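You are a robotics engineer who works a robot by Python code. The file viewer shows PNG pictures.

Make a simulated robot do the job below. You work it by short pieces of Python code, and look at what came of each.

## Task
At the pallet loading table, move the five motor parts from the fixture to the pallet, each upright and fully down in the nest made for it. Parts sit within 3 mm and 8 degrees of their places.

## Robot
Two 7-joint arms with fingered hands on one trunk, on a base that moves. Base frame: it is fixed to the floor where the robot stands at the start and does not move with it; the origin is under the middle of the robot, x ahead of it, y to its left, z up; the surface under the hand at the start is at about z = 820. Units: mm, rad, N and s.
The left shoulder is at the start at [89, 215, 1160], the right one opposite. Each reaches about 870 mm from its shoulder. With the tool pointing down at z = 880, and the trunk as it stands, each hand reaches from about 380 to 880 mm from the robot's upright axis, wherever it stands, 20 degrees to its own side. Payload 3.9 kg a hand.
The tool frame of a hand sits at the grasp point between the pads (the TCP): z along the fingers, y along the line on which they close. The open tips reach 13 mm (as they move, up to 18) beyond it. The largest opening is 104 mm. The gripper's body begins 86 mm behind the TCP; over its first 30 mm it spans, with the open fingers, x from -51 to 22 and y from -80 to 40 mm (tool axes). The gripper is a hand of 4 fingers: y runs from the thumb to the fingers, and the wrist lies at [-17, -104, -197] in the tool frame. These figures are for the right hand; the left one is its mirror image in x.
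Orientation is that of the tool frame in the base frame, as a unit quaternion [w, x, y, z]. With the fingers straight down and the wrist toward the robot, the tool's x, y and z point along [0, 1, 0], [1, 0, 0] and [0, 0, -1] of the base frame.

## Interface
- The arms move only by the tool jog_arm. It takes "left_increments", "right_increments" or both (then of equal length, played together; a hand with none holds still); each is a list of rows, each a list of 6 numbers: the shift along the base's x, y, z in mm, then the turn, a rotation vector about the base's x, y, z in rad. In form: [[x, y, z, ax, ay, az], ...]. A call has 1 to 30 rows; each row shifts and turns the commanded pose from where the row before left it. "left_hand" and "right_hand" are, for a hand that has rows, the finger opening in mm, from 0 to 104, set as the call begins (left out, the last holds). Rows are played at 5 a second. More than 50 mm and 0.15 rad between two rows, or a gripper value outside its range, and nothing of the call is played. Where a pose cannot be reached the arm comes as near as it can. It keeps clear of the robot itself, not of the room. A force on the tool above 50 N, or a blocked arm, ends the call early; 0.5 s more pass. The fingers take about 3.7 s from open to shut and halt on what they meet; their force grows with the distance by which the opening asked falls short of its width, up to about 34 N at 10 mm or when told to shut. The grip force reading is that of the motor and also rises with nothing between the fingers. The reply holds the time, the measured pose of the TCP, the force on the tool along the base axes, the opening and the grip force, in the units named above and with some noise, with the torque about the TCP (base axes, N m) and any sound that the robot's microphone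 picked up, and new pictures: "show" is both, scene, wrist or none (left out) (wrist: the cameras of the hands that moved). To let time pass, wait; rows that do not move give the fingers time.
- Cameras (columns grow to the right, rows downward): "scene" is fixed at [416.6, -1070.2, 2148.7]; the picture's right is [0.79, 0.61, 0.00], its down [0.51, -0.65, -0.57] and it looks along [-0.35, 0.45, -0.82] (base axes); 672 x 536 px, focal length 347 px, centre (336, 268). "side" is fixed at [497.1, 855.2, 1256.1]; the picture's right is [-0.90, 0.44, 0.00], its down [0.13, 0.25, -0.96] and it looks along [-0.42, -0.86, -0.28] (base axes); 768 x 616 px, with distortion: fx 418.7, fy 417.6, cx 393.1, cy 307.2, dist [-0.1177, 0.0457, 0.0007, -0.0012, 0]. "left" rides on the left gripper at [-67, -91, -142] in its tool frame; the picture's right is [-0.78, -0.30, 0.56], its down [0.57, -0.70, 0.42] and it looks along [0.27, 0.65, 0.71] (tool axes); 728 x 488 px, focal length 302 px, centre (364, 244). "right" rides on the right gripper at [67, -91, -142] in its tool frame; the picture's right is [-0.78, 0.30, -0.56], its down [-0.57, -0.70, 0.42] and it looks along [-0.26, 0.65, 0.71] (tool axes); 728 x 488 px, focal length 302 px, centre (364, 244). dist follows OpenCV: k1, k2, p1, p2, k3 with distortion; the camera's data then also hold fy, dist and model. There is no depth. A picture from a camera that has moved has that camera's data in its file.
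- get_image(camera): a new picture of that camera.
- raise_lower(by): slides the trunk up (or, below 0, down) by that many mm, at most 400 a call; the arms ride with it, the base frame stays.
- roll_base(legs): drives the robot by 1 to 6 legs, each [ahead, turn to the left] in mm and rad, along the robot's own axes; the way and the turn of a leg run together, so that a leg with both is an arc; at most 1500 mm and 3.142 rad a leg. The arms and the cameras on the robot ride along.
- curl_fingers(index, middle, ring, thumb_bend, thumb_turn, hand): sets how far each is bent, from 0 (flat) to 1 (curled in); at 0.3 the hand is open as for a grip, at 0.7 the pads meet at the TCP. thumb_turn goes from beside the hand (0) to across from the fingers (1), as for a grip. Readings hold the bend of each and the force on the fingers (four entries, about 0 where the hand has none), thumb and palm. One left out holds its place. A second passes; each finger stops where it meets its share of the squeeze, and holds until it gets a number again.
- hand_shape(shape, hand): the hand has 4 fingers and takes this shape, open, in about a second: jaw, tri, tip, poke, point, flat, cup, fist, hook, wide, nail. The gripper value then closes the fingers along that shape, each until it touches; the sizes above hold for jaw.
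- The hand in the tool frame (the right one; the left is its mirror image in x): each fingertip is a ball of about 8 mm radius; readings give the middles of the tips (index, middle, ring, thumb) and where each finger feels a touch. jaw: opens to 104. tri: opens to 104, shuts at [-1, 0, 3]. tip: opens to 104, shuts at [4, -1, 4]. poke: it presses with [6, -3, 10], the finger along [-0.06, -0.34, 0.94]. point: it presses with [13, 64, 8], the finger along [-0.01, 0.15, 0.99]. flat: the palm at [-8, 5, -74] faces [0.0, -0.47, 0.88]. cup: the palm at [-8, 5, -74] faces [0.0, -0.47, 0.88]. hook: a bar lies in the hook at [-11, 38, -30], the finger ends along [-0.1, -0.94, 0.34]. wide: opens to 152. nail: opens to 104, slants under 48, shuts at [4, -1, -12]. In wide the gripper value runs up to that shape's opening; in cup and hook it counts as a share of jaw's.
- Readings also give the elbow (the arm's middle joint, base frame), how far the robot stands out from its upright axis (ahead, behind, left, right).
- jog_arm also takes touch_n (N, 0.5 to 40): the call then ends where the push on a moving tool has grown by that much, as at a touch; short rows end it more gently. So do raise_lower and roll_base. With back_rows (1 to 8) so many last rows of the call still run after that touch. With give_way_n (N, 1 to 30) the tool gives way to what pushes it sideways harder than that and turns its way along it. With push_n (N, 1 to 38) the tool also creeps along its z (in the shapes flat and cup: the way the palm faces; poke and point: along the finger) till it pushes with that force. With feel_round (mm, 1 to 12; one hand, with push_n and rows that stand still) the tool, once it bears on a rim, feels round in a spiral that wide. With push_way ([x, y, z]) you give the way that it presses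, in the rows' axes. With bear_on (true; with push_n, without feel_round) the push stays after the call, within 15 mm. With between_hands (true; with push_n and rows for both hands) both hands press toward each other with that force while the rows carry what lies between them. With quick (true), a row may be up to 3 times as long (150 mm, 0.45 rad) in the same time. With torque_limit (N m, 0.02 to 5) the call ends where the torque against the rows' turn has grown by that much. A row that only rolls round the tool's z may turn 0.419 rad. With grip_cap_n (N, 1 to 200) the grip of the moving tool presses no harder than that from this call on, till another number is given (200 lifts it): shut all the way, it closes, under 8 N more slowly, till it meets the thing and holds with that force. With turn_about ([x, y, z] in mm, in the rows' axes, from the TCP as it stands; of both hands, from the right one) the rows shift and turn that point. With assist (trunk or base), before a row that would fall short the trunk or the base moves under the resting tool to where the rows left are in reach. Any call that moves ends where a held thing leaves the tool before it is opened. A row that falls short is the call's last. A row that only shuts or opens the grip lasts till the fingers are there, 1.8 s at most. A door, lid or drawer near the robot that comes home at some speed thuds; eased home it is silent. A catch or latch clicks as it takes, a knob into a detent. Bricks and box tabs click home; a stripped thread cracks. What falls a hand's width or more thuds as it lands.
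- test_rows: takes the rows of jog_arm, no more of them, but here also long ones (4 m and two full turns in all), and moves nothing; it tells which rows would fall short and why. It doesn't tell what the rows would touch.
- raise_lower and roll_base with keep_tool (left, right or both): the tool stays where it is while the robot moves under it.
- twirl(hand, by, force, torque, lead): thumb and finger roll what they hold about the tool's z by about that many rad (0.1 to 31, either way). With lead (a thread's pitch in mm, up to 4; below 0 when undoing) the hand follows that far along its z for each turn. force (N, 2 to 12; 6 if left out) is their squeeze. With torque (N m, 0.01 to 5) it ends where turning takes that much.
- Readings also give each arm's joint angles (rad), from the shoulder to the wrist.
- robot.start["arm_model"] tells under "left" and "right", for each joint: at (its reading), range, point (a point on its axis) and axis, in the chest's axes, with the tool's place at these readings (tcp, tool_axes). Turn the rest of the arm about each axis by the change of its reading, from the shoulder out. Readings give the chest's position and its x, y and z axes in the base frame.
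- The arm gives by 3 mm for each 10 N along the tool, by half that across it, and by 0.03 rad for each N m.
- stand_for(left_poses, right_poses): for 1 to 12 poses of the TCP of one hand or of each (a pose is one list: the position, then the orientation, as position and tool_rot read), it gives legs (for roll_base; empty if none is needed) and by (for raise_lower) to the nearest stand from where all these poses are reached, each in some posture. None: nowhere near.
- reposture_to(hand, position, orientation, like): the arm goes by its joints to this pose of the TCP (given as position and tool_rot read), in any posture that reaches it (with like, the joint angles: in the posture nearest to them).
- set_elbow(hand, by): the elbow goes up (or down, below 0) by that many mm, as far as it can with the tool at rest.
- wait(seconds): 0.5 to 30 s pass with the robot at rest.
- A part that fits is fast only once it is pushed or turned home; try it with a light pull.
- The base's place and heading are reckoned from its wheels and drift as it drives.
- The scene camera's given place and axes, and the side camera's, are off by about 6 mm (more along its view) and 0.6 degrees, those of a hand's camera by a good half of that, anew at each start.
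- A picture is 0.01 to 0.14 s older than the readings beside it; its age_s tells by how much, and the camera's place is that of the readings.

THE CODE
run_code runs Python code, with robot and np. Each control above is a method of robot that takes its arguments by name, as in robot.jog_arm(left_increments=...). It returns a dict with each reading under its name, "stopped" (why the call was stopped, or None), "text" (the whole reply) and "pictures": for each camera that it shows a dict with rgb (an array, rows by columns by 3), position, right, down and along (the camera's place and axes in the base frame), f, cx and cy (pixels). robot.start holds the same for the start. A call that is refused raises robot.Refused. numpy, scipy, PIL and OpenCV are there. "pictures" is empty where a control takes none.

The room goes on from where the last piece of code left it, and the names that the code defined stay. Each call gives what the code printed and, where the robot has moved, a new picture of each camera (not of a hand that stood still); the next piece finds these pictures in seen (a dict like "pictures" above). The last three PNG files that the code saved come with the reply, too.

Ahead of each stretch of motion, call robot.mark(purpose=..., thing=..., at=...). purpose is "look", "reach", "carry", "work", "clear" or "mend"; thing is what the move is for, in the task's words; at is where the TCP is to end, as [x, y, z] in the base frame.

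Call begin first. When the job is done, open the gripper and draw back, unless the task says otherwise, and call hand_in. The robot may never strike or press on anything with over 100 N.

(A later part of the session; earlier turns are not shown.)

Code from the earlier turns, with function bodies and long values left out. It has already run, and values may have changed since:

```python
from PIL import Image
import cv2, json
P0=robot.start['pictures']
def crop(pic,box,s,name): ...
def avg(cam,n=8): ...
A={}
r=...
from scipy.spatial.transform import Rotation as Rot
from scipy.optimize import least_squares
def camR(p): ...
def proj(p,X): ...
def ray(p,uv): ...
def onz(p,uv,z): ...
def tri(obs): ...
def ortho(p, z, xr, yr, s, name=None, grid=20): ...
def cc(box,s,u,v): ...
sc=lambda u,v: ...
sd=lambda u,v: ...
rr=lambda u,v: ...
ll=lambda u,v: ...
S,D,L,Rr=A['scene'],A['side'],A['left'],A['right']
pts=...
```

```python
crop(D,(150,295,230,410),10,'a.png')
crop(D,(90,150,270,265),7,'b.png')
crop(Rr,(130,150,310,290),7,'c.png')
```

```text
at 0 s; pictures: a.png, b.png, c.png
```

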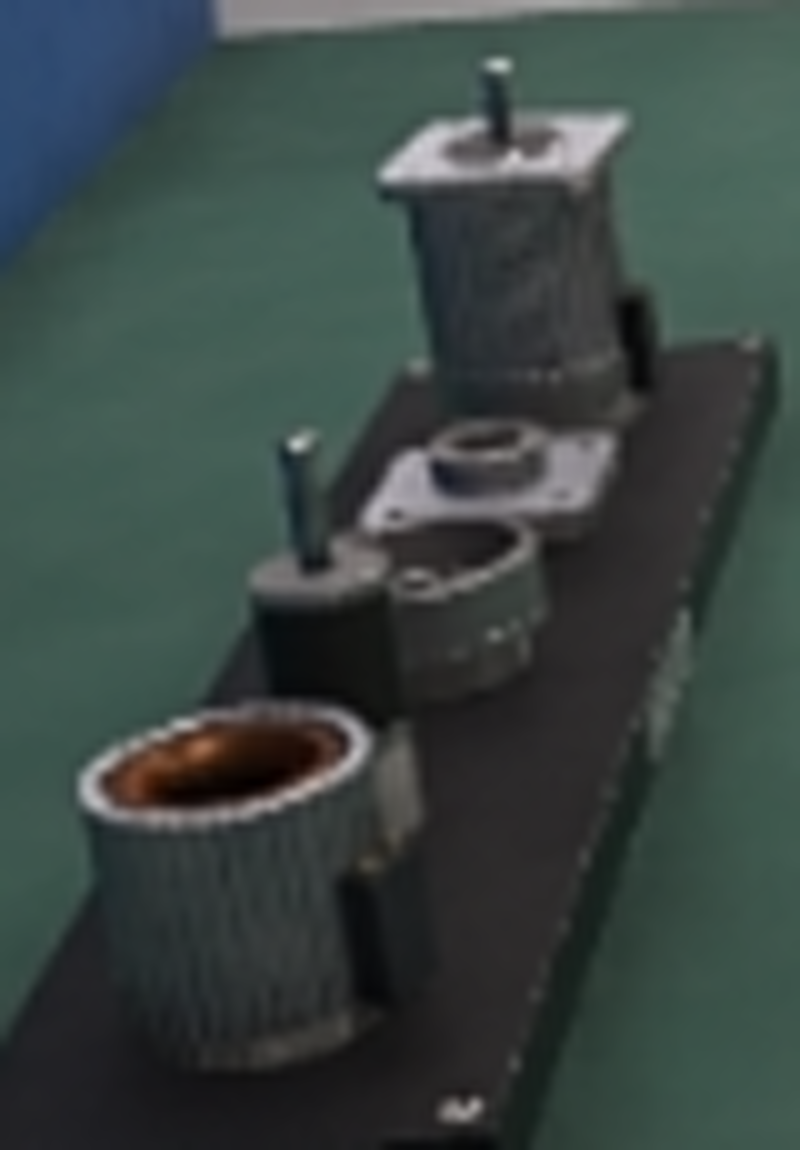

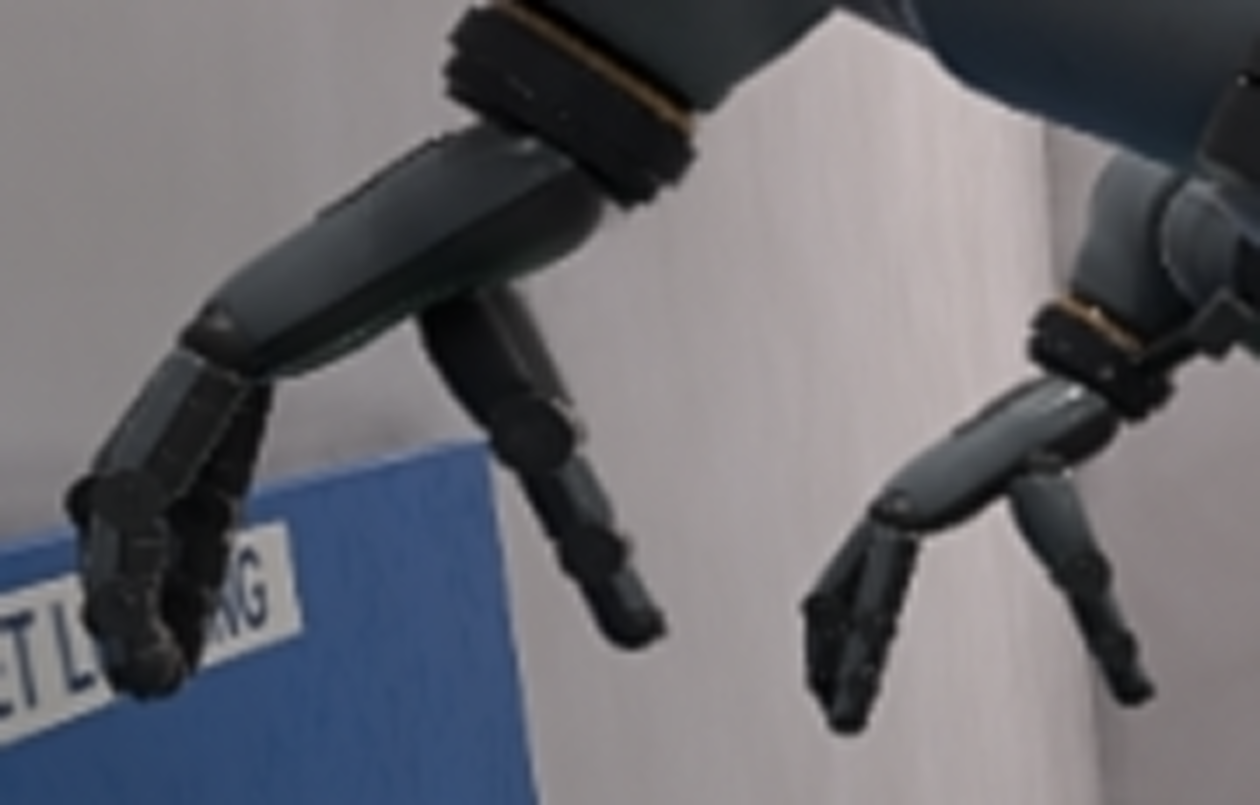

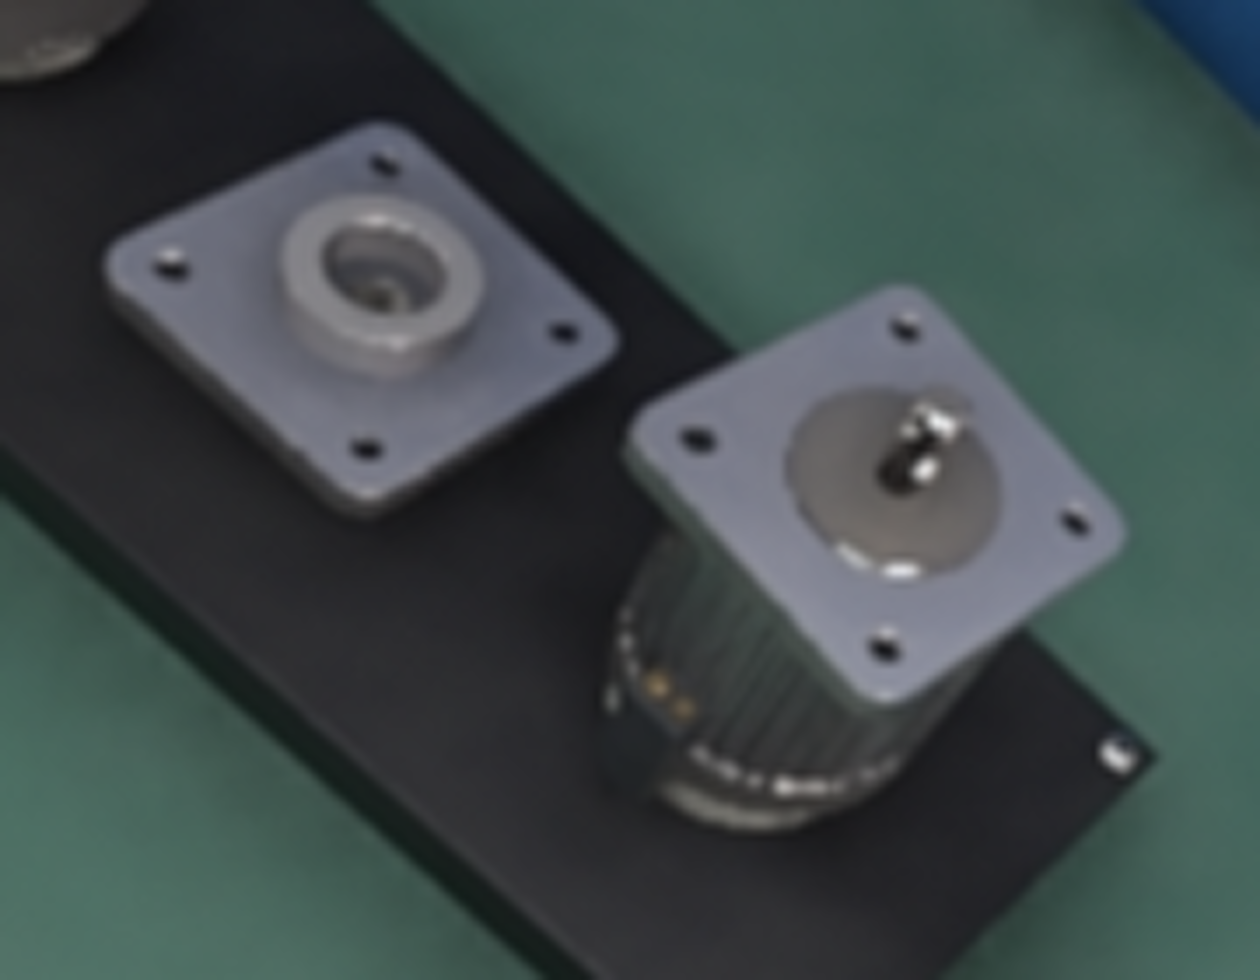

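```python
r7=lambda u,v:cc((130,150),7,u,v); d10=lambda u,v:cc((150,295),10,u,v); d14=lambda u,v:cc((255,285),14,u,v); s10=lambda u,v:cc((330,290),10,u,v); r4=lambda u,v:cc((0,280),4,u,v)
obs={
'fsNR':[('S',sc(593,415)),('D',d10(750,344)),('R',rr(724,913))],
'fsFR':[('S',sc(692,508)),('D',d10(418,367)),('R',rr(869,772))],
'fsNL':[('S',sc(937,78)),('D',d10(461,1109)),('L',ll(221,717))],
'fsFL':[('S',sc(1036,152)),('D',sd(97,789)),('L',ll(142,419))],
'fcNR':[('S',sc(582,417)),('D',d10(773,343)),('R',rr(724,933))],
'fcFR':[('S',sc(692,519)),('R',r7(1158,756))],
'fcNL':[('D',sd(420,768)),('L',ll(209,743))],
'fcFL':[('S',sc(1046,151)),('D',sd(70,805)),('L',ll(124,406))],
'mshaft':[('D',d10(496,65)),('R',r7(940,405))],
'rshaft':[('D',d10(299,442)),('R',rr(137,30)),('L',ll(575,407))],
'rtop':[('S',sc(920,175)),('D',d10(320,567)),('R',rr(155,119)),('L',ll(594,428))],
'btop':[('S',sc(838,262)),('R',rr(366,386)),('L',ll(986,353))],
'stop':[('S',sc(980,117)),('D',d10(227,764)),('L',ll(279,510))],
'fhFL':[('R',r7(385,162)),('L',ll(1243,200)),('D',d10(395,515)),('S',sc(757,303))],
'fhNL':[('R',r7(171,264)),('D',d10(563,496))],
'fhNR':[('R',r7(367,447)),('D',d10(590,441))],
'fhFR':[('R',r7(564,331)),('S',sc(803,341))],
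'mhFL':[('R',r7(906,326)),('S',sc(720,342))],
'mhFR':[('R',r7(1076,519)),('S',sc(766,373))],
'mhNR':[('R',r7(884,647)),('S',sc(725,416))],
'mhNL':[('R',r7(698,438)),('S',sc(681,381))],
'mc':[('R',r7(893,479)),('D',d10(502,146))],
'psFL':[('R',r4(59,110)),('D',d14(177,812))],
'pcFL':[('R',r4(72,72)),('D',d14(143,840)),('S',s10(985,297))],
'pcNR':[('D',d14(625,178)),('S',s10(25,746))],
'pcFR':[('D',d14(207,195)),('S',s10(222,982))],
'bush':[('D',d14(405,165)),('S',s10(240,738))],
'mandrel':[('D',d14(413,328)),('S',s10(577,443))],
'pad':[('D',d14(420,515)),('S',s10(733,326))],
'post1':[('D',d14(297,527)),('S',s10(764,387)),('R',r4(524,660))],
'post2':[('D',d14(550,527)),('S',s10(696,263))],
}
C0={'S':S,'D':D,'L':L,'R':Rr}; ck=list(C0); sig={'S':(6,0.0105),'D':(6,0.0105),'L':(2.5,0.005),'R':(2.5,0.005)}
def pert(p,d):
    q=dict(p); R=camR(p)@Rot.from_rotvec(d[3:]).as_matrix().T
    q['position']=p['position']+d[:3]; q['right'],q['down'],q['along']=R; return q
pk=list(obs); X0=np.array([tri([(C0[c],uv) for c,uv in obs[k]])[0] for k in pk])
def res(x):
    C={c:pert(C0[c],x[6*i:6*i+6]) for i,c in enumerate(ck)}; X=dict(zip(pk,x[24:].reshape(-1,3))); r=[]
    for i,c in enumerate(ck): r+=list(x[6*i:6*i+3]/sig[c][0])+list(x[6*i+3:6*i+6]/sig[c][1])
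    for k in pk:
        for c,uv in obs[k]: r+=list((proj(C[c],X[k])-uv)/0.35)
    for g in ['fs','fc','fh','mh','pc','post']:
        z=np.array([X[k][2] for k in pk if k.startswith(g)]); r+=list((z-z.mean())/0.1)
    return np.array(r)
sol=least_squares(res,np.r_[np.zeros(24),X0.ravel()],loss='soft_l1',x_scale='jac')
C1={c:pert(C0[c],sol.x[6*i:6*i+6]) for i,c in enumerate(ck)}; X1=dict(zip(pk,sol.x[24:].reshape(-1,3)))
for i,c in enumerate(ck): print(c,sol.x[6*i:6*i+3],np.degrees(sol.x[6*i+3:6*i+6]))
for k in pk: print(k,X1[k],[np.round(proj(C1[c],X1[k])-uv,1).tolist() for c,uv in obs[k]])
ortho(C1['S'],842,(140,350),(-720,-250),3,'a.png',20)
ortho(C1['L'],X1['stop'][2],(500,620),(-150,40),6,'b.png',10)
```

```text
S [ 1.13  1.94 -0.81] [ 0.2  -0.06 -0.27]
D [-1.62 -0.13  0.79] [-0.18 -0.36  0.06]
L [ 1.38  0.85 -0.73] [-0.03 -0.06 -0.13]
R [-1.27 -1.23  0.73] [-0.05  0.11  0.09]
fsNR [ 435.4  -425.13  843.26] [[0.2, 0.1], [-0.2, -0.2], [-0.1, 0.1]]
fsFR [ 528.63 -444.42  843.26] [[-0.1, -0.2], [0.4, 0.2], [0.2, -0.1]]
fsNL [530.19  39.53 843.26] [[0.5, 0.1], [0.5, 0.1], [0.0, -0.1]]
fsFL [623.73  20.43 843.26] [[-0.1, -0.4], [-0.2, -0.0], [0.1, 0.0]]
fcNR [ 429.06 -429.7   841.71] [[0.3, -0.2], [-0.4, -0.4], [-0.0, 0.1]]
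fcFR [ 533.56 -451.96  841.71] [[0.1, 0.1], [-0.0, 0.1]]
fcNL [525.07  47.67 841.71] [[-0.4, 0.0], [0.1, 0.1]]
fcFL [631.49  25.35 841.72] [[-0.1, 0.2], [-0.0, 0.1], [-0.0, 0.0]]
mshaft [ 495.44 -382.6   948.98] [[0.1, 0.0], [0.0, -0.0]]
rshaft [ 548.29 -112.78  936.37] [[-0.3, -0.1], [0.1, -0.0], [-0.0, 0.3]]
rtop [ 547.47 -113.4   905.74] [[-0.2, 0.2], [0.1, 0.1], [-0.2, -0.0], [0.0, -0.4]]
btop [ 527.93 -203.25  873.83] [[-0.3, -0.5], [0.5, -0.1], [-0.1, 0.3]]
stop [565.72 -23.61 898.99] [[-0.3, -0.1], [0.5, 0.0], [-0.1, -0.2]]
fhFL [ 535.61 -276.18  859.02] [[-0.2, -0.0], [0.0, -0.1], [0.2, -0.4], [8.8, 7.3]]
fhNL [ 494.94 -267.94  859.03] [[-0.1, 0.1], [-0.2, 0.0]]
fhNR [ 486.11 -309.32  859.03] [[-0.1, 0.1], [-0.3, 0.0]]
fhFR [ 527.39 -317.39  859.03] [[-0.1, -0.1], [-6.8, 6.3]]
mhFL [ 492.6  -373.18  963.22] [[-0.1, 0.1], [3.8, 1.0]]
mhFR [ 482.15 -407.95  963.21] [[-0.0, -0.1], [-12.3, 0.3]]
mhNR [ 447.06 -397.54  963.2 ] [[0.1, -0.1], [-11.7, -16.0]]
mhNL [ 457.63 -362.93  963.2 ] [[0.1, 0.1], [4.0, -14.3]]
mc [ 496.23 -382.49  924.92] [[0.1, -0.1], [0.3, 0.1]]
psFL [ 335.15 -266.69  836.45] [[-0.0, 0.0], [-0.0, 0.0]]
pcFL [ 342.73 -261.49  834.17] [[0.0, 0.1], [0.0, -0.2], [8.5, -8.0]]
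pcNR [ 132.17 -712.83  834.18] [[0.0, 0.0], [-0.0, 0.0]]
pcFR [ 244.05 -738.93  834.18] [[-0.2, 0.8], [-0.3, -0.1]]
bush [ 200.87 -667.04  857.9 ] [[0.2, -0.1], [0.1, 0.1]]
mandrel [ 237.12 -489.99  864.29] [[0.0, -0.0], [0.0, 0.0]]
pad [ 256.88 -399.32  847.35] [[-0.1, 0.0], [-0.1, -0.1]]
post1 [ 281.3  -414.3   844.87] [[-0.0, -0.3], [-0.1, 0.0], [-0.0, -0.0]]
post2 [ 230.62 -383.47  844.88] [[0.1, 0.1], [0.1, 0.2]]
at 0 s; pictures: a.png, b.png
```

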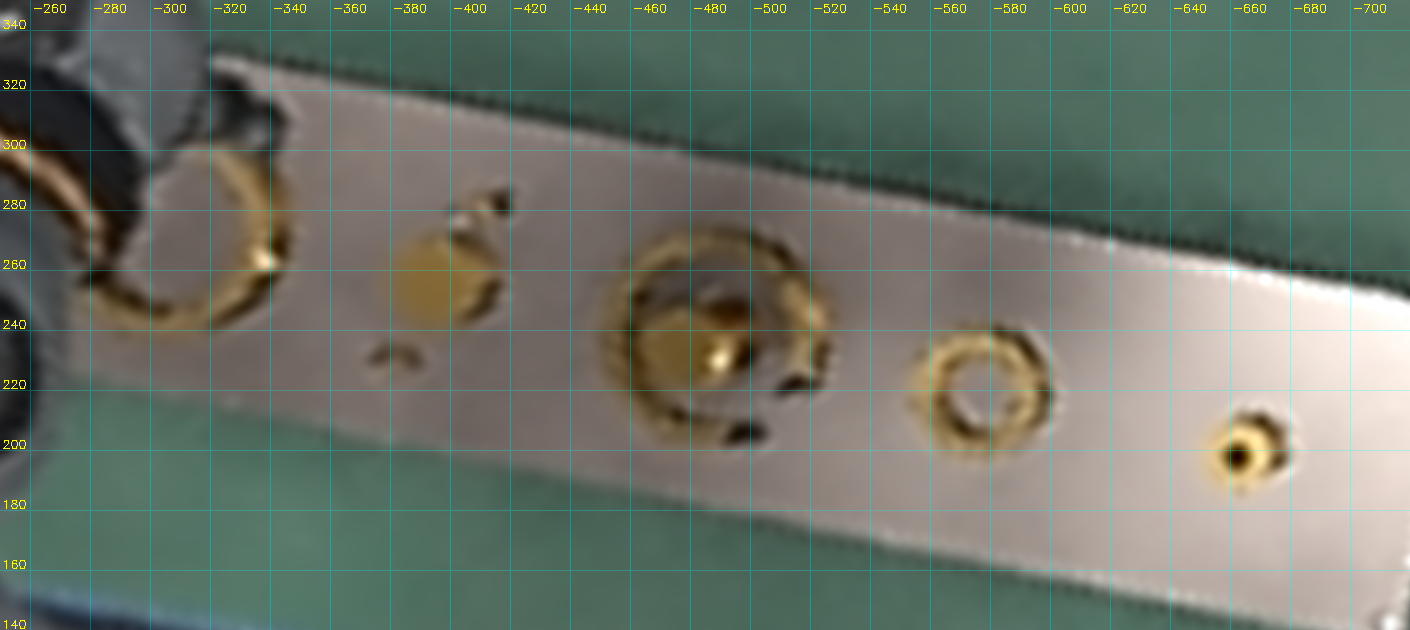

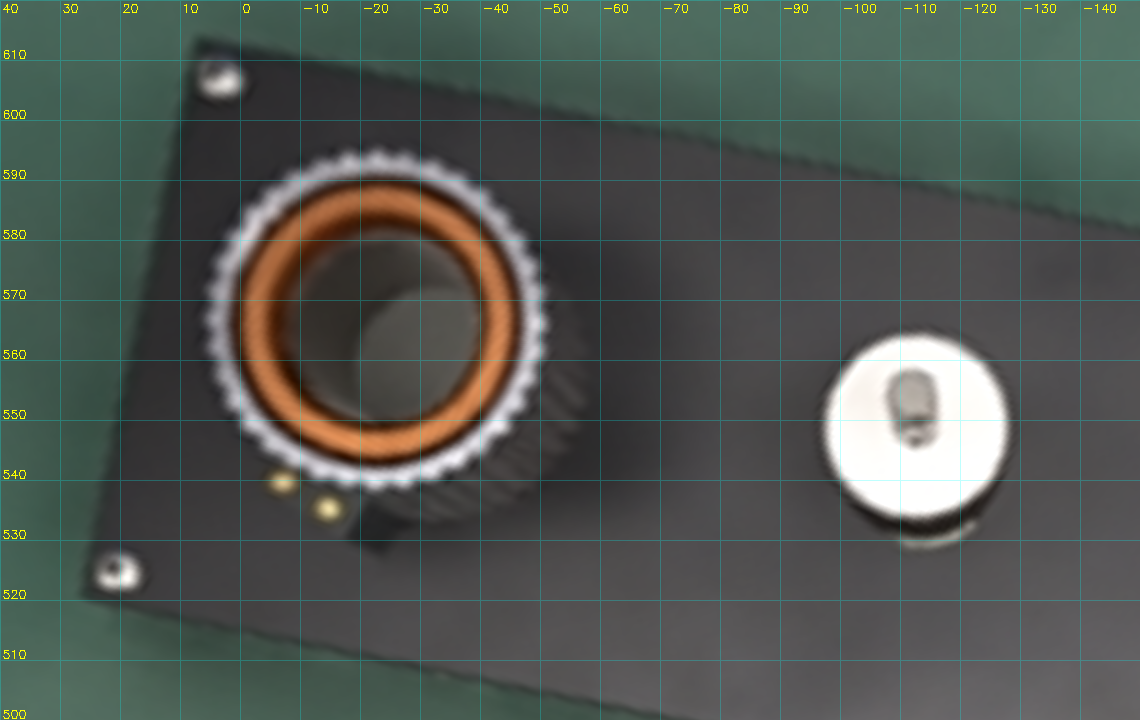

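```python
obs['fhFL'][-1]=('S',sc(803,341)); obs['fhNL'].append(('S',sc(757,303))); obs['fhFR']=obs['fhFR'][:1]
obs['mhNL'][1]=('S',sc(720,342)); obs['mhFL'][1]=('S',sc(766,373)); obs['mhFR'][1]=('S',sc(725,416)); obs['mhNR'][1]=('S',sc(681,381)); obs['pcFL']=obs['pcFL'][:2]
sol=least_squares(res,sol.x,loss='soft_l1',x_scale='jac')
C1={c:pert(C0[c],sol.x[6*i:6*i+6]) for i,c in enumerate(ck)}; X1=dict(zip(pk,sol.x[24:].reshape(-1,3)))
for i,c in enumerate(ck): print(c,sol.x[6*i:6*i+3],np.degrees(sol.x[6*i+3:6*i+6]))
for k in pk: print(k,X1[k],np.abs([proj(C1[c],X1[k])-uv for c,uv in obs[k]]).max().round(1))
R0=np.array([[0,1,0],[1,0,0],[0,0,-1.]])
def Ryaw(d): return Rot.from_euler('z',d,degrees=True).as_matrix()@R0
def R2q(R): q=Rot.from_matrix(R).as_quat(); return [float(q[3]),float(q[0]),float(q[1]),float(q[2])]
def q2R(q): return Rot.from_quat([q[1],q[2],q[3],q[0]]).as_matrix()
def pose(p,y): return [float(a) for a in p]+R2q(Ryaw(y))
cands={'motorA':[pose((495,-383,920),-16),pose((275,-310,910),-98)],'motorB':[pose((495,-383,920),74),pose((275,-310,910),-8)],
'flA':[pose((511,-293,858),-11),pose((256,-399,852),13)],'flB':[pose((511,-293,858),-11),pose((256,-399,852),-77)],
'bell':[pose((528,-203,868),-11),pose((219,-578,855),-60)],'rot':[pose((547,-113,895),-11),pose((201,-667,885),-60)],
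'st':[pose((566,-23,890),-30),pose((237,-490,880),50)],'st2':[pose((566,-23,890),-80),pose((237,-490,880),0)]}
for k,v in cands.items():
    r=robot.stand_for(right_poses=v); print(k,r['text'])
```

```text
S [-0.7   0.27 -2.27] [ 0.25 -0.16 -0.24]
D [-1.67  0.37  1.32] [-0.16 -0.3   0.11]
L [ 1.68  0.62 -1.06] [-0.03 -0.08 -0.01]
R [-1.08 -0.75  1.25] [-0.15  0.13  0.04]
fsNR [ 435.73 -425.48  842.92] 0.3
fsFR [ 529.07 -444.88  842.92] 0.4
fsNL [530.31  39.41 842.93] 0.6
fsFL [623.91  20.5  842.92] 0.4
fcNR [ 429.37 -430.05  841.39] 0.4
fcFR [ 534.01 -452.44  841.4 ] 0.2
fcNL [525.19  47.52 841.4 ] 0.4
fcFL [631.67  25.44 841.4 ] 0.2
mshaft [ 496.   -382.72  948.77] 0.1
rshaft [ 548.7  -112.9   936.18] 0.3
rtop [ 547.88 -113.53  905.5 ] 0.4
btop [ 528.48 -203.36  873.49] 0.5
stop [565.92 -23.67 898.7 ] 0.5
fhFL [ 536.42 -276.35  858.58] 0.3
fhNL [ 495.33 -268.1   858.6 ] 0.3
fhNR [ 486.61 -309.45  858.6 ] 0.3
fhFR [ 527.86 -317.73  858.6 ] 0.0
mhFL [ 522.56 -369.    925.56] 2.5
mhFR [ 510.17 -409.1   925.56] 0.2
mhNR [ 469.79 -397.12  925.55] 1.7
mhNL [ 482.09 -357.19  925.56] 0.1
mc [ 496.78 -382.65  924.67] 0.3
psFL [ 335.35 -266.78  836.39] 0.0
pcFL [ 342.97 -261.55  834.19] 0.2
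pcNR [ 132.65 -713.69  834.2 ] 0.0
pcFR [ 244.5  -739.71  834.2 ] 0.8
bush [ 201.25 -667.91  857.71] 0.2
mandrel [ 237.36 -490.89  864.09] 0.0
pad [ 257.05 -400.18  847.12] 0.1
post1 [ 281.32 -414.49  844.61] 0.2
post2 [ 230.76 -384.37  844.62] 0.2
motorA legs: []
by: 0.0
motorB legs: [[0.0, -1.571], [75.0, 0.0], [0.0, 1.571]]
by: 200.0
flA legs: []
by: 0.0
flB legs: []
by: 100.0
bell legs: []
by: 0.0
rot legs: []
by: 0.0
st legs: []
by: 0.0
st2 legs: [[75.0, 0.0]]
by: 0.0
at 0 s; pictures: scene, side
```

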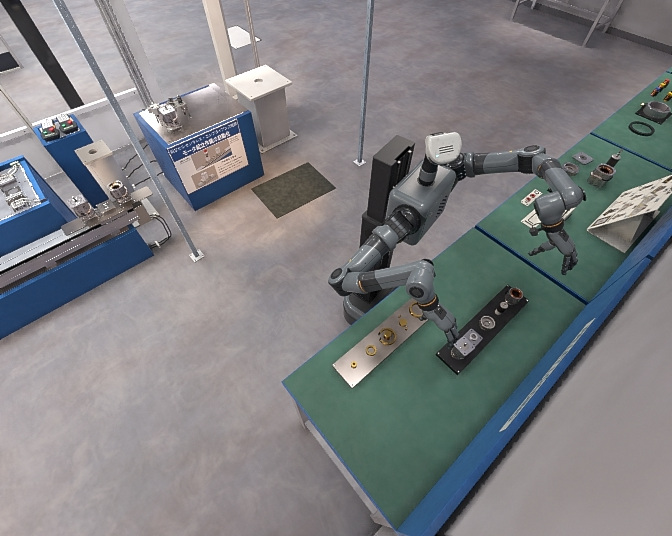

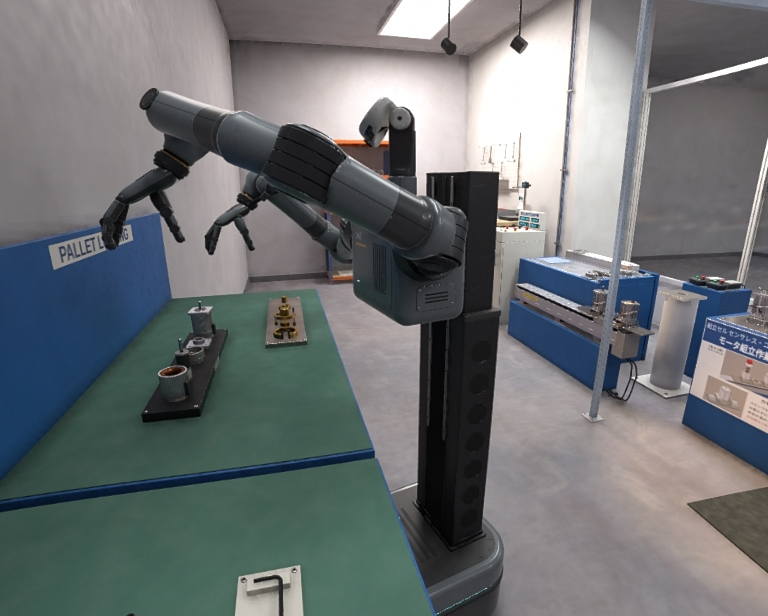

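```python
AM=robot.start['arm_model']
def fk(q,h='right',pts=False):
    m=AM[h]; R=np.eye(3); t=np.zeros(3); P=[]; AX=[]
    for i in range(7):
        a=np.array(m['axis'][i]); p=np.array(m['point'][i]); P.append(R@p+t); AX.append(R@a)
        Ri=Rot.from_rotvec(a/np.linalg.norm(a)*(q[i]-m['at'][i])).as_matrix()
        t=R@(p-Ri@p)+t; R=R@Ri
    out=(R@np.array(m['tcp'])+t, R@np.array(m['tool_axes']).T)
    return out+(np.array(P),np.array(AX)) if pts else out
lo,hi=np.array(AM['right']['range']).T
def ik(p,R,q0,by=0,n=60,cent=0.0):
    q=np.array(q0,float); tgt=np.array(p)-[0,0,1135+by]
    for it in range(n):
        t,Rc,P,AX=fk(q,pts=True)
        e=np.r_[(tgt-t)/300,Rot.from_matrix(R@Rc.T).as_rotvec()]
        J=np.r_[np.cross(AX,t-P).T/300,AX.T]
        Ji=J.T@np.linalg.inv(J@J.T+1e-3*np.eye(6))
        g=np.exp(-(q-lo)/0.2)-np.exp(-(hi-q)/0.2)
        dq=Ji@e+(np.eye(7)-Ji@J)@g*(cent if it<n-8 else 0)
        q=np.clip(q+dq*min(1,0.3/ (np.abs(dq).max()+1e-9)),lo,hi)
    return q,np.linalg.norm(e[:3])*300,np.linalg.norm(e[3:])
seq=[('mot',(496,-383,920),-16),('motN',(275,-310,970),-98),('motN',(275,-310,910),-98),('fl',(511,-293,858),-11),('flN',(256,-399,852),-76),('flN2',(256,-399,852),14),('bell',(528,-203,868),-11),('bellN',(219,-578,855),-60),('rot',(547,-113,895),-11),('rotN',(201,-667,885),-60),('st',(566,-23,890),-45),('stN',(237,-490,880),25)]
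for by in [0,120,220,320]:
    q=np.array(AM['right']['at']); print('by',by)
    for n,p,y in seq:
        q,e,er=ik(p,Ryaw(y),q,by,cent=0.4); print('  ',n,y,q,round(e,1),round(er,3),'margin',np.minimum(q-lo,hi-q).min().round(2),'elbow',(fk(q,pts=True)[2][3]+[0,0,1135+by]).round())
cur=np.array(robot.start['right_position']); cy=0; rows=[]
for n,p,y in seq[:5]:
    rows.append(list(np.array(p)-cur)+[0,0,np.radians(y-cy)]); cur=np.array(p,float); cy=y
print(robot.test_rows(right_increments=[[float(a) for a in r] for r in rows])['text'])
```

```text
by 0
   mot -16 [-0.22  1.44  0.07  2.3   0.85 -1.18  1.04] 0.0 0.0 margin 0.22 elbow [  69. -511. 1097.]
   motN -98 [-0.95  1.76  1.09  2.51  1.64 -2.01  2.9 ] 107.7 0.369 margin 0.0 elbow [  55. -502. 1214.]
   motN -98 [-0.89  1.82  0.69  2.51  1.36 -1.91  2.98] 129.9 0.386 margin 0.0 elbow [  71. -502. 1213.]
   fl -11 [-0.9   2.36  0.35  2.22  0.6  -0.6   1.93] 0.0 0.0 margin 0.2 elbow [ 185. -439. 1283.]
   flN -76 [-0.57 -0.14 -0.    2.51 -0.65 -1.71  0.86] 45.1 0.127 margin 0.0 elbow [ -57. -173.  876.]
   flN2 14 [-0.77  0.18  0.68  2.51  1.03 -1.5  -0.46] 68.1 0.182 margin 0.0 elbow [-130. -271.  922.]
   bell -11 [ 0.19  0.34 -0.33  2.17  0.01 -1.69  0.64] 0.0 0.0 margin 0.32 elbow [ 155. -307.  869.]
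   bellN -60 [-0.55  0.19  0.78  2.42  0.28 -1.52  0.47] 0.0 0.0 margin 0.09 elbow [ -75. -287.  888.]
   rot -11 [ 0.38  0.17 -0.47  2.03 -0.12 -1.8   0.73] 0.0 0.0 margin 0.21 elbow [ 207. -249.  877.]
   rotN -60 [-0.52  0.42  0.99  2.19  0.52 -1.52  0.39] 0.0 0.0 margin 0.33 elbow [ -66. -354.  911.]
   st -45 [ 0.57 -0.24 -0.49  1.52 -0.59 -1.96  1.22] 0.0 0.0 margin 0.05 elbow [ 233. -125.  910.]
   stN 25 [-0.75  0.49  1.    2.38  1.5  -1.56 -0.69] 0.0 0.0 margin 0.13 elbow [-124. -360.  959.]
by 120
   mot -16 [-0.18  1.1  -0.19  2.15  0.47 -1.11  0.95] 0.0 0.0 margin 0.37 elbow [  58. -478. 1117.]
   motN -98 [-0.44 -0.31 -0.31  2.44 -1.13 -1.95  1.24] 0.0 0.0 margin 0.06 elbow [ -12. -122.  994.]
   motN -98 [-0.55 -0.2  -0.33  2.35 -0.98 -1.86  1.46] 0.0 0.0 margin 0.15 elbow [ -48. -148.  998.]
   fl -11 [-0.1   0.46 -0.24  2.01  0.08 -1.23  0.59] 0.0 0.0 margin 0.5 elbow [  68. -345.  991.]
   flN -76 [-0.78  0.15 -0.12  2.37 -0.52 -1.43  1.34] 0.0 0.0 margin 0.15 elbow [-125. -242. 1034.]
   flN2 14 [-0.82  0.13  0.42  2.43  0.85 -1.2  -0.66] 0.0 0.0 margin 0.08 elbow [-136. -249. 1044.]
   bell -11 [ 0.02  0.33 -0.41  1.97 -0.09 -1.34  0.7 ] 0.0 0.0 margin 0.54 elbow [ 103. -304.  978.]
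   bellN -60 [-0.68  0.14  0.55  2.19  0.14 -1.12  0.58] 0.0 0.0 margin 0.32 elbow [-104. -262. 1021.]
   rot -11 [ 0.22  0.28 -0.6   1.89 -0.14 -1.48  0.88] 0.0 0.0 margin 0.53 elbow [ 161. -283.  985.]
   rotN -60 [-0.56  0.28  0.8   2.02  0.38 -1.19  0.38] 0.0 0.0 margin 0.5 elbow [ -76. -313. 1017.]
   st -45 [ 0.49 -0.03 -0.73  1.43 -0.34 -1.79  1.53] 0.0 0.0 margin 0.21 elbow [ 226. -182. 1009.]
   stN 25 [-0.72  0.4   0.8   1.85 -1.74  1.36  1.88] 0.0 0.0 margin 0.43 elbow [-118. -336. 1057.]
by 220
   mot -16 [-0.18  0.85 -0.3   1.92  0.25 -0.96  0.87] 0.0 0.0 margin 0.6 elbow [  51. -435. 1157.]
   motN -98 [-0.59 -0.13 -0.33  2.27 -0.89 -1.8   1.59] 0.0 0.0 margin 0.21 elbow [ -62. -167. 1100.]
   motN -98 [-0.6  -0.02 -0.34  2.12 -0.78 -1.72  1.77] 0.0 0.0 margin 0.29 elbow [ -71. -197. 1099.]
   fl -11 [-0.08  0.61 -0.46  1.75  0.03 -0.92  0.86] 0.0 0.0 margin 0.76 elbow [  74. -379. 1110.]
   flN -76 [-0.74  0.4  -0.25  2.07 -0.47 -1.29  1.72] 0.0 0.0 margin 0.41 elbow [-117. -310. 1144.]
   flN2 14 [-0.92  1.18 -0.24  1.9  -0.52 -0.02  1.35] 0.0 0.0 margin 0.23 elbow [ -80. -470. 1296.]
   bell -11 [ 0.27  0.82 -0.96  1.77  0.04 -1.03  1.37] 0.0 0.0 margin 0.75 elbow [ 162. -413. 1154.]
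   bellN -60 [-0.87  1.56 -0.46  1.83 -0.27 -0.65  2.59] 0.0 0.0 margin 0.29 elbow [  -7. -505. 1359.]
   rot -11 [ 0.46  0.66 -1.09  1.73  0.06 -1.21  1.44] 0.0 0.0 margin 0.79 elbow [ 215. -369. 1146.]
   rotN -60 [-1.06  1.23  0.01  1.69  0.01 -0.44  1.95] 0.0 0.0 margin 0.09 elbow [ -83. -475. 1329.]
   st -45 [ 0.67  0.2  -1.14  1.28  0.09 -1.62  1.94] 0.0 0.0 margin 0.39 elbow [ 269. -233. 1136.]
   stN 25 [ 0.59  1.88 -1.83  1.73 -2.44 -0.47  3.  ] 28.1 0.735 margin 0.0 elbow [  90. -506. 1418.]
by 320
   mot -16 [-0.14  0.64 -0.34  1.6   0.1  -0.75  0.81] 0.0 0.0 margin 0.92 elbow [  58. -387. 1216.]
   motN -98 [-0.58  0.05 -0.35  2.01 -0.71 -1.67  1.89] 0.0 0.0 margin 0.34 elbow [ -70. -217. 1197.]
   motN -98 [-0.52  0.14 -0.4   1.83 -0.62 -1.59  2.06] 0.0 0.0 margin 0.41 elbow [ -58. -245. 1193.]
   fl -11 [ 0.07  0.65 -0.74  1.37 -0.1  -0.64  1.2 ] 0.0 0.0 margin 1.05 elbow [ 112. -382. 1215.]
   flN -76 [-0.58  0.53 -0.43  1.71 -0.46 -1.16  2.03] 0.0 0.0 margin 0.57 elbow [ -74. -348. 1232.]
   flN2 14 [-0.68  0.8  -0.25  1.48 -1.05  0.21  1.58] 0.0 0.0 margin 0.47 elbow [ -83. -413. 1291.]
   bell -11 [ 0.38  0.72 -1.22  1.4  -0.08 -0.8   1.63] 0.0 0.0 margin 1.12 elbow [ 190. -385. 1244.]
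   bellN -60 [-0.6   1.11 -0.55  1.46 -0.37 -0.58  2.34] 0.0 0.0 margin 0.55 elbow [ -40. -467. 1338.]
   rot -11 [ 0.41  0.5  -1.13  1.37 -0.08 -0.98  1.51] 0.0 0.0 margin 0.91 elbow [ 204. -330. 1218.]
   rotN -60 [-0.67  1.14 -0.39  1.31 -0.31 -0.34  2.25] 0.0 0.0 margin 0.48 elbow [ -47. -472. 1354.]
   st -45 [ 0.71  0.07 -1.34  0.87  0.16 -1.32  2.08] 0.0 0.0 margin 0.47 elbow [ 267. -193. 1237.]
   stN 25 [ 0.86  1.33 -2.53  1.29 -1.79 -0.82  3.  ] 16.3 0.422 margin 0.0 elbow [ 193. -486. 1413.]
right hand would fall short: row 2, 3, 4, 5 (row 2: joint 4, 6 at its end (1 is at the shoulder); short by 158.0 mm and 0.942 rad; the last pose is in reach with the trunk moved by 50.0 mm; with assist the robot looks for a place from which the rows are in reach)
right fingertips at the last pose, as now bent (base frame): [[281.0, -453.0, 850.0], [259.0, -459.0, 849.0], [235.0, -464.0, 853.0], [240.0, -340.0, 852.0]]
at 0 s; pictures: scene, side
```

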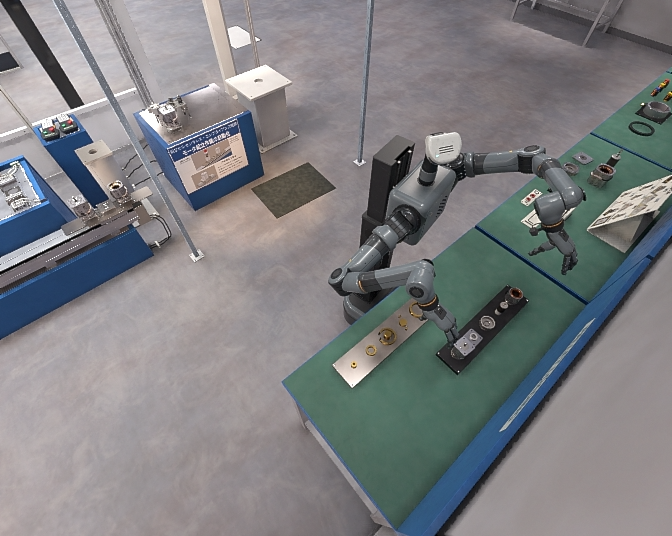

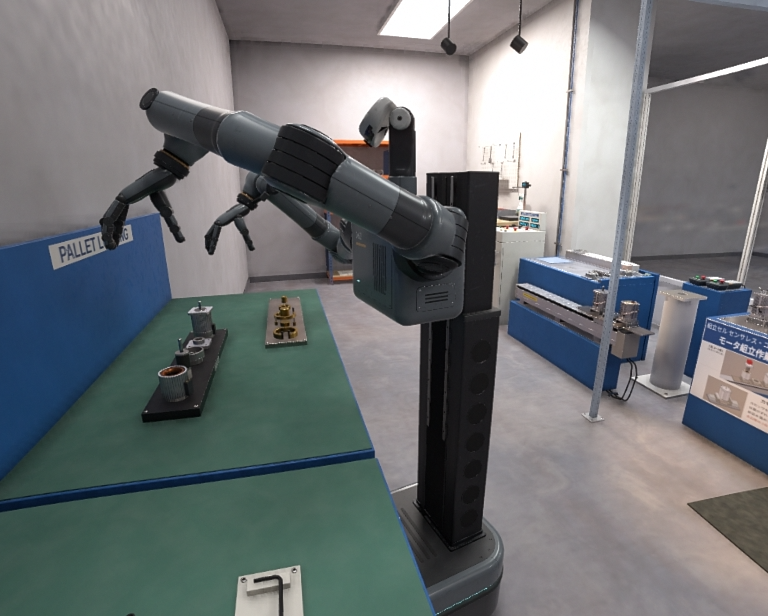

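```python
LOG=[]
def st(r,full=False):
    global last
    last=r; LOG.append({k:v for k,v in r.items() if k!='pictures'})
    R=q2R(r['right_tool_rot']); rv=Rot.from_matrix(R@R0.T).as_euler('zyx',degrees=True)
    print('t',r['clock'],'stop',r['stopped'],'\n pos',r['right_position'],'yaw,ry,rx',rv,'F',r['right_contact_force'],'T',r['right_wrist_torque'],'\n w',r['right_grip_width'],'gf',r['right_grasp_force'],'ff',r['right_finger forces'],'tips',r['right_fingertips'],'\n q',r['right_joint angles'],'elbow',r['right_elbow'],'chest',r['chest position'])
    ex={k:v for k,v in r.items() if k not in robot.start and not k.startswith('left')}
    if ex: print(' extra',ex)
    if full: print(r['text'])
robot.mark(purpose='reach',thing='motor',at=[387,-468,1075])
r=robot.raise_lower(by=300,keep_tool='right'); st(r,True)
def yaw_of(r): return Rot.from_matrix(q2R(r['right_tool_rot'])@R0.T).as_euler('zyx',degrees=True)[0]
def test(seq):
    cur=np.array(last['right_position']); cy=yaw_of(last); rows=[]
    for p,y in seq:
        rows.append(list(np.array(p)-cur)+[0,0,np.radians(y-cy)]); cur=np.array(p,float); cy=y
    print(robot.test_rows(right_increments=[[float(a) for a in r] for r in rows])['text'].split('\n')[0])
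test([((496,-383,990),-16),((496,-383,925),-16),((496,-383,970),-16),((275,-310,960),-98),((275,-310,910),-98),((275,-310,980),-98),((511,-293,920),-11),((511,-293,858),-11),((511,-293,900),-11),((256,-399,900),14),((256,-399,850),14)])
```

```text
t 4.9 stop None 
 pos [387.0, -467.6, 1075.5] yaw,ry,rx [-0.16  0.   -0.  ] F [-0.7, 0.0, -0.4] T [-0.01, 0.0, 0.03] 
 w 103.7 gf 0.0 ff [0.0, 0.0, 0.0, 0.0, 0.1, 0.0] tips [[11.9, 59.2, 3.1], [-11.3, 60.2, 4.4], [-35.1, 59.9, 0.5], [-0.1, -60.2, 1.1]] 
 q [-0.599, 0.75, 0.328, 2.201, 0.819, -1.016, 0.059] elbow [-62.2, -418.0, 1258.4] chest [0.2, -0.5, 1432.6]
clock: 4.9
left_position: [576.6, -53.2, 1462.9]
left_tool_rot: [-0.001, 0.707, 0.708, 0.001]
left_contact_force: [0.2, 0.6, -0.1]
left_wrist_torque: [-0.01, -0.02, 0.02]
left_grip_width: 103.5
left_grasp_force: 0.0
left_shape: jaw
left_bend: [0.3, 0.3, 0.3, 0.3, 0.98]
left_finger forces: [0.0, 0.1, 0.0, 0.0, 0.1, 0.1]
left_fingertips: [[-11.9, 59.3, 2.7], [10.8, 59.0, 4.0], [35.3, 60.4, -0.2], [0.4, -60.4, 0.7]]
left_joint angles: [1.916, 0.716, -1.208, 1.333, -1.756, 1.538, -2.11]
left_elbow: [346.6, 272.6, 1584.4]
right_position: [387.0, -467.6, 1075.5]
right_tool_rot: [0.0, 0.708, 0.706, 0.0]
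right_contact_force: [-0.7, 0.0, -0.4]
right_wrist_torque: [-0.01, 0.0, 0.03]
right_grip_width: 103.7
right_grasp_force: 0.0
right_shape: jaw
right_bend: [0.3, 0.3, 0.3, 0.3, 0.98]
right_finger forces: [0.0, 0.0, 0.0, 0.0, 0.1, 0.0]
right_fingertips: [[11.9, 59.2, 3.1], [-11.3, 60.2, 4.4], [-35.1, 59.9, 0.5], [-0.1, -60.2, 1.1]]
right_joint angles: [-0.599, 0.75, 0.328, 2.201, 0.819, -1.016, 0.059]
right_elbow: [-62.2, -418.0, 1258.4]
trunk travel left (down, up): [-887.0, 53.0]
robot x, y, heading: [-1.1, 3.2, -0.002]
stands out: [655.0, 235.0, 339.0, 520.0]
chest position: [0.2, -0.5, 1432.6]
chest axes: [[1.0, 0.0, -0.0001], [0.0, 1.0, 0.0002], [0.0001, -0.0002, 1.0]]
every row is in reach
at 5 s; pictures: scene, left, side
```

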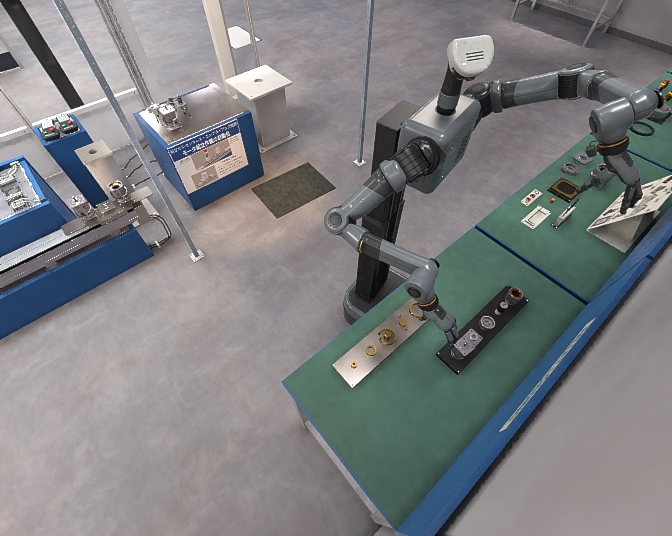

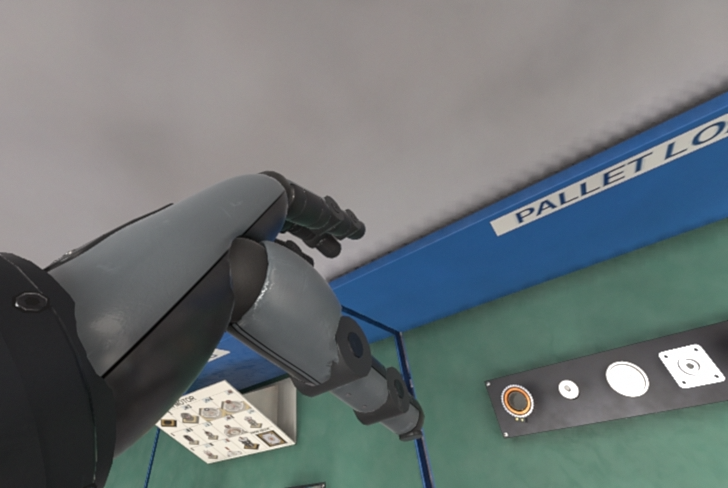

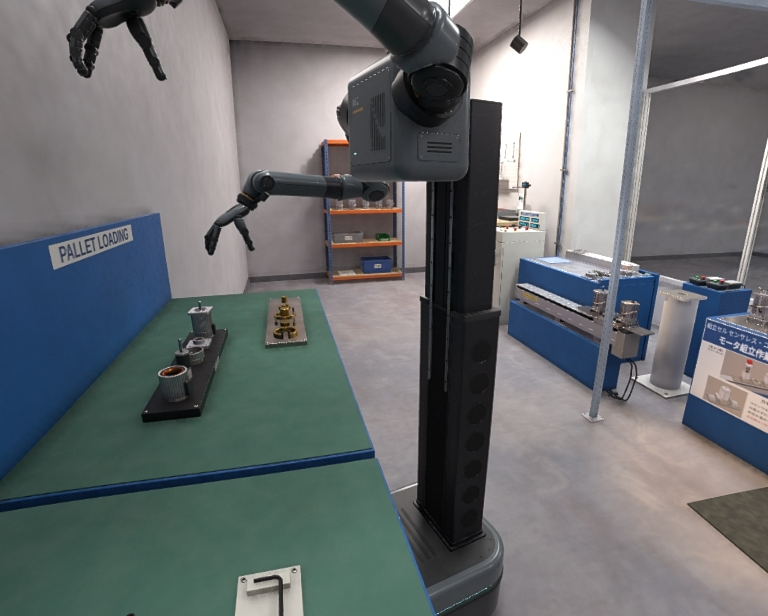

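```python
from scipy.ndimage import gaussian_filter1d
V={'v0':dict(A['right'],rd=robot.start)}
def snap(name,n=5,cam='right'):
    p,_=avg(cam,n); p['rd']={k:v for k,v in last.items() if k!='pictures'}; V[name]=p; return p
snap('v0b'); snap('L1',cam='left')
CMD={'p':np.array(last['right_position'],float),'R':Ryaw(0)}
def plan(wps,Rend,v=40,w=0.13,blend=25,rot_span=(0,1),nmin=3):
    P=np.array([CMD['p']]+[np.array(a,float) for a in wps])
    d=np.r_[0,np.cumsum(np.linalg.norm(np.diff(P,axis=0),axis=1)+1e-6)]; Ltot=d[-1]
    s=np.linspace(0,Ltot,400); Q=np.stack([np.interp(s,d,P[:,i]) for i in range(3)],1)
    if len(P)>2 and blend:
        ext=np.r_[2*Q[0]-Q[:0:-1],Q,2*Q[-1]-Q[-2::-1]]
        Q=gaussian_filter1d(ext,blend/2/Ltot*400,axis=0)[399:799]
    rv=Rot.from_matrix(Rend@CMD['R'].T).as_rotvec()
    for n in range(nmin,31):
        t=np.linspace(0,1,201); vel=np.minimum(1,np.minimum(t,1-t)/0.25); vel=np.sin(vel*np.pi/2)+0.03
        u=np.cumsum(vel); u=(u-u[0])/(u[-1]-u[0]); u=np.interp(np.linspace(0,1,n+1),t,u)
        pp=np.stack([np.interp(u*399,np.arange(400),Q[:,i]) for i in range(3)],1)
        a=np.clip((u-rot_span[0])/(rot_span[1]-rot_span[0]),0,1)
        dp=np.diff(pp,axis=0); da=np.diff(a)[:,None]*rv
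        if np.linalg.norm(dp,axis=1).max()<=v and np.linalg.norm(da,axis=1).max()<=w: break
    return np.c_[dp,da].tolist()
def go(wps,yaw=None,R=None,hand=None,hold=0,v=40,w=0.13,blend=25,rot_span=(0,1),nmin=3,**kw):
    Rend=R if R is not None else (Ryaw(yaw) if yaw is not None else CMD['R'])
    rows=plan(wps,Rend,v,w,blend,rot_span,nmin); rows+=[[0.]*6]*min(hold,30-len(rows))
    if hand is not None: kw['right_hand']=hand
    r=robot.jog_arm(right_increments=rows,**kw)
    if r['stopped']: CMD['p']=np.array(r['right_position'],float); CMD['R']=Rend if R is None and yaw is None else q2R(r['right_tool_rot'])
    else: CMD['p']=np.array(wps[-1],float); CMD['R']=Rend
    print('rows',len(rows),'target',wps[-1]); st(r); return r
robot.mark(purpose='reach',thing='motor',at=[496,-383,925])
r=robot.hand_shape(shape='tri',hand='right'); st(r)
r=go([(490,-387,1010),(496,-383,965)],yaw=-16.5,hand=80,v=35)
p=snap('v1'); print({k:v for k,v in p.items() if k not in('rgb','rd')})
d,_=avg('side',4); crop(d,(160,220,280,345),8,'a.png'); crop(p,(100,150,460,488),3,'b.png')
```

```text
t 5.8 stop None 
 pos [386.9, -467.5, 1075.9] yaw,ry,rx [-0.16  0.   -0.  ] F [0.5, -0.4, -0.5] T [-0.01, -0.02, -0.02] 
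 w 104.0 gf 0.1 ff [0.1, 0.1, 0.0, 0.1, 0.1, 0.0] tips [[11.9, 59.2, 3.1], [-11.3, 60.2, 4.4], [-30.1, -7.3, -49.4], [-0.1, -60.2, 1.1]] 
 q [-0.6, 0.75, 0.33, 2.201, 0.819, -1.016, 0.059] elbow [-62.2, -418.0, 1258.4] chest [0.2, -0.4, 1432.6]
rows 7 target (496, -383, 965)
t 7.6 stop None 
 pos [495.1, -383.7, 964.9] yaw,ry,rx [-16.51   0.11   0.34] F [0.7, -0.6, 0.1] T [0.0, 0.0, 0.01] 
 w 80.3 gf 0.0 ff [0.0, 0.1, 0.0, 0.1, 0.1, 0.0] tips [[11.7, 46.5, 4.2], [-11.4, 46.7, 4.0], [-30.4, -7.2, -53.8], [-1.2, -49.7, 2.6]] 
 q [-0.187, 0.469, -0.11, 1.813, 0.136, -0.988, 0.534] elbow [41.6, -352.1, 1174.6] chest [-0.0, -0.4, 1432.7]
 extra {"right joints allow a turn about the tool's z of": [3.142, -3.665]}
{'position': array([ 427.3, -292.6, 1107.5]), 'right': array([ 0.06, -0.83,  0.55]), 'down': array([-0.84, -0.35, -0.42]), 'along': array([ 0.54, -0.44, -0.72]), 'f': 302.0, 'cx': 364.0, 'cy': 244.0, 'age_s': 0.045, 'std': np.float32(3.6810184)}
at 8 s; pictures: scene, right, side, a.png, b.png
```

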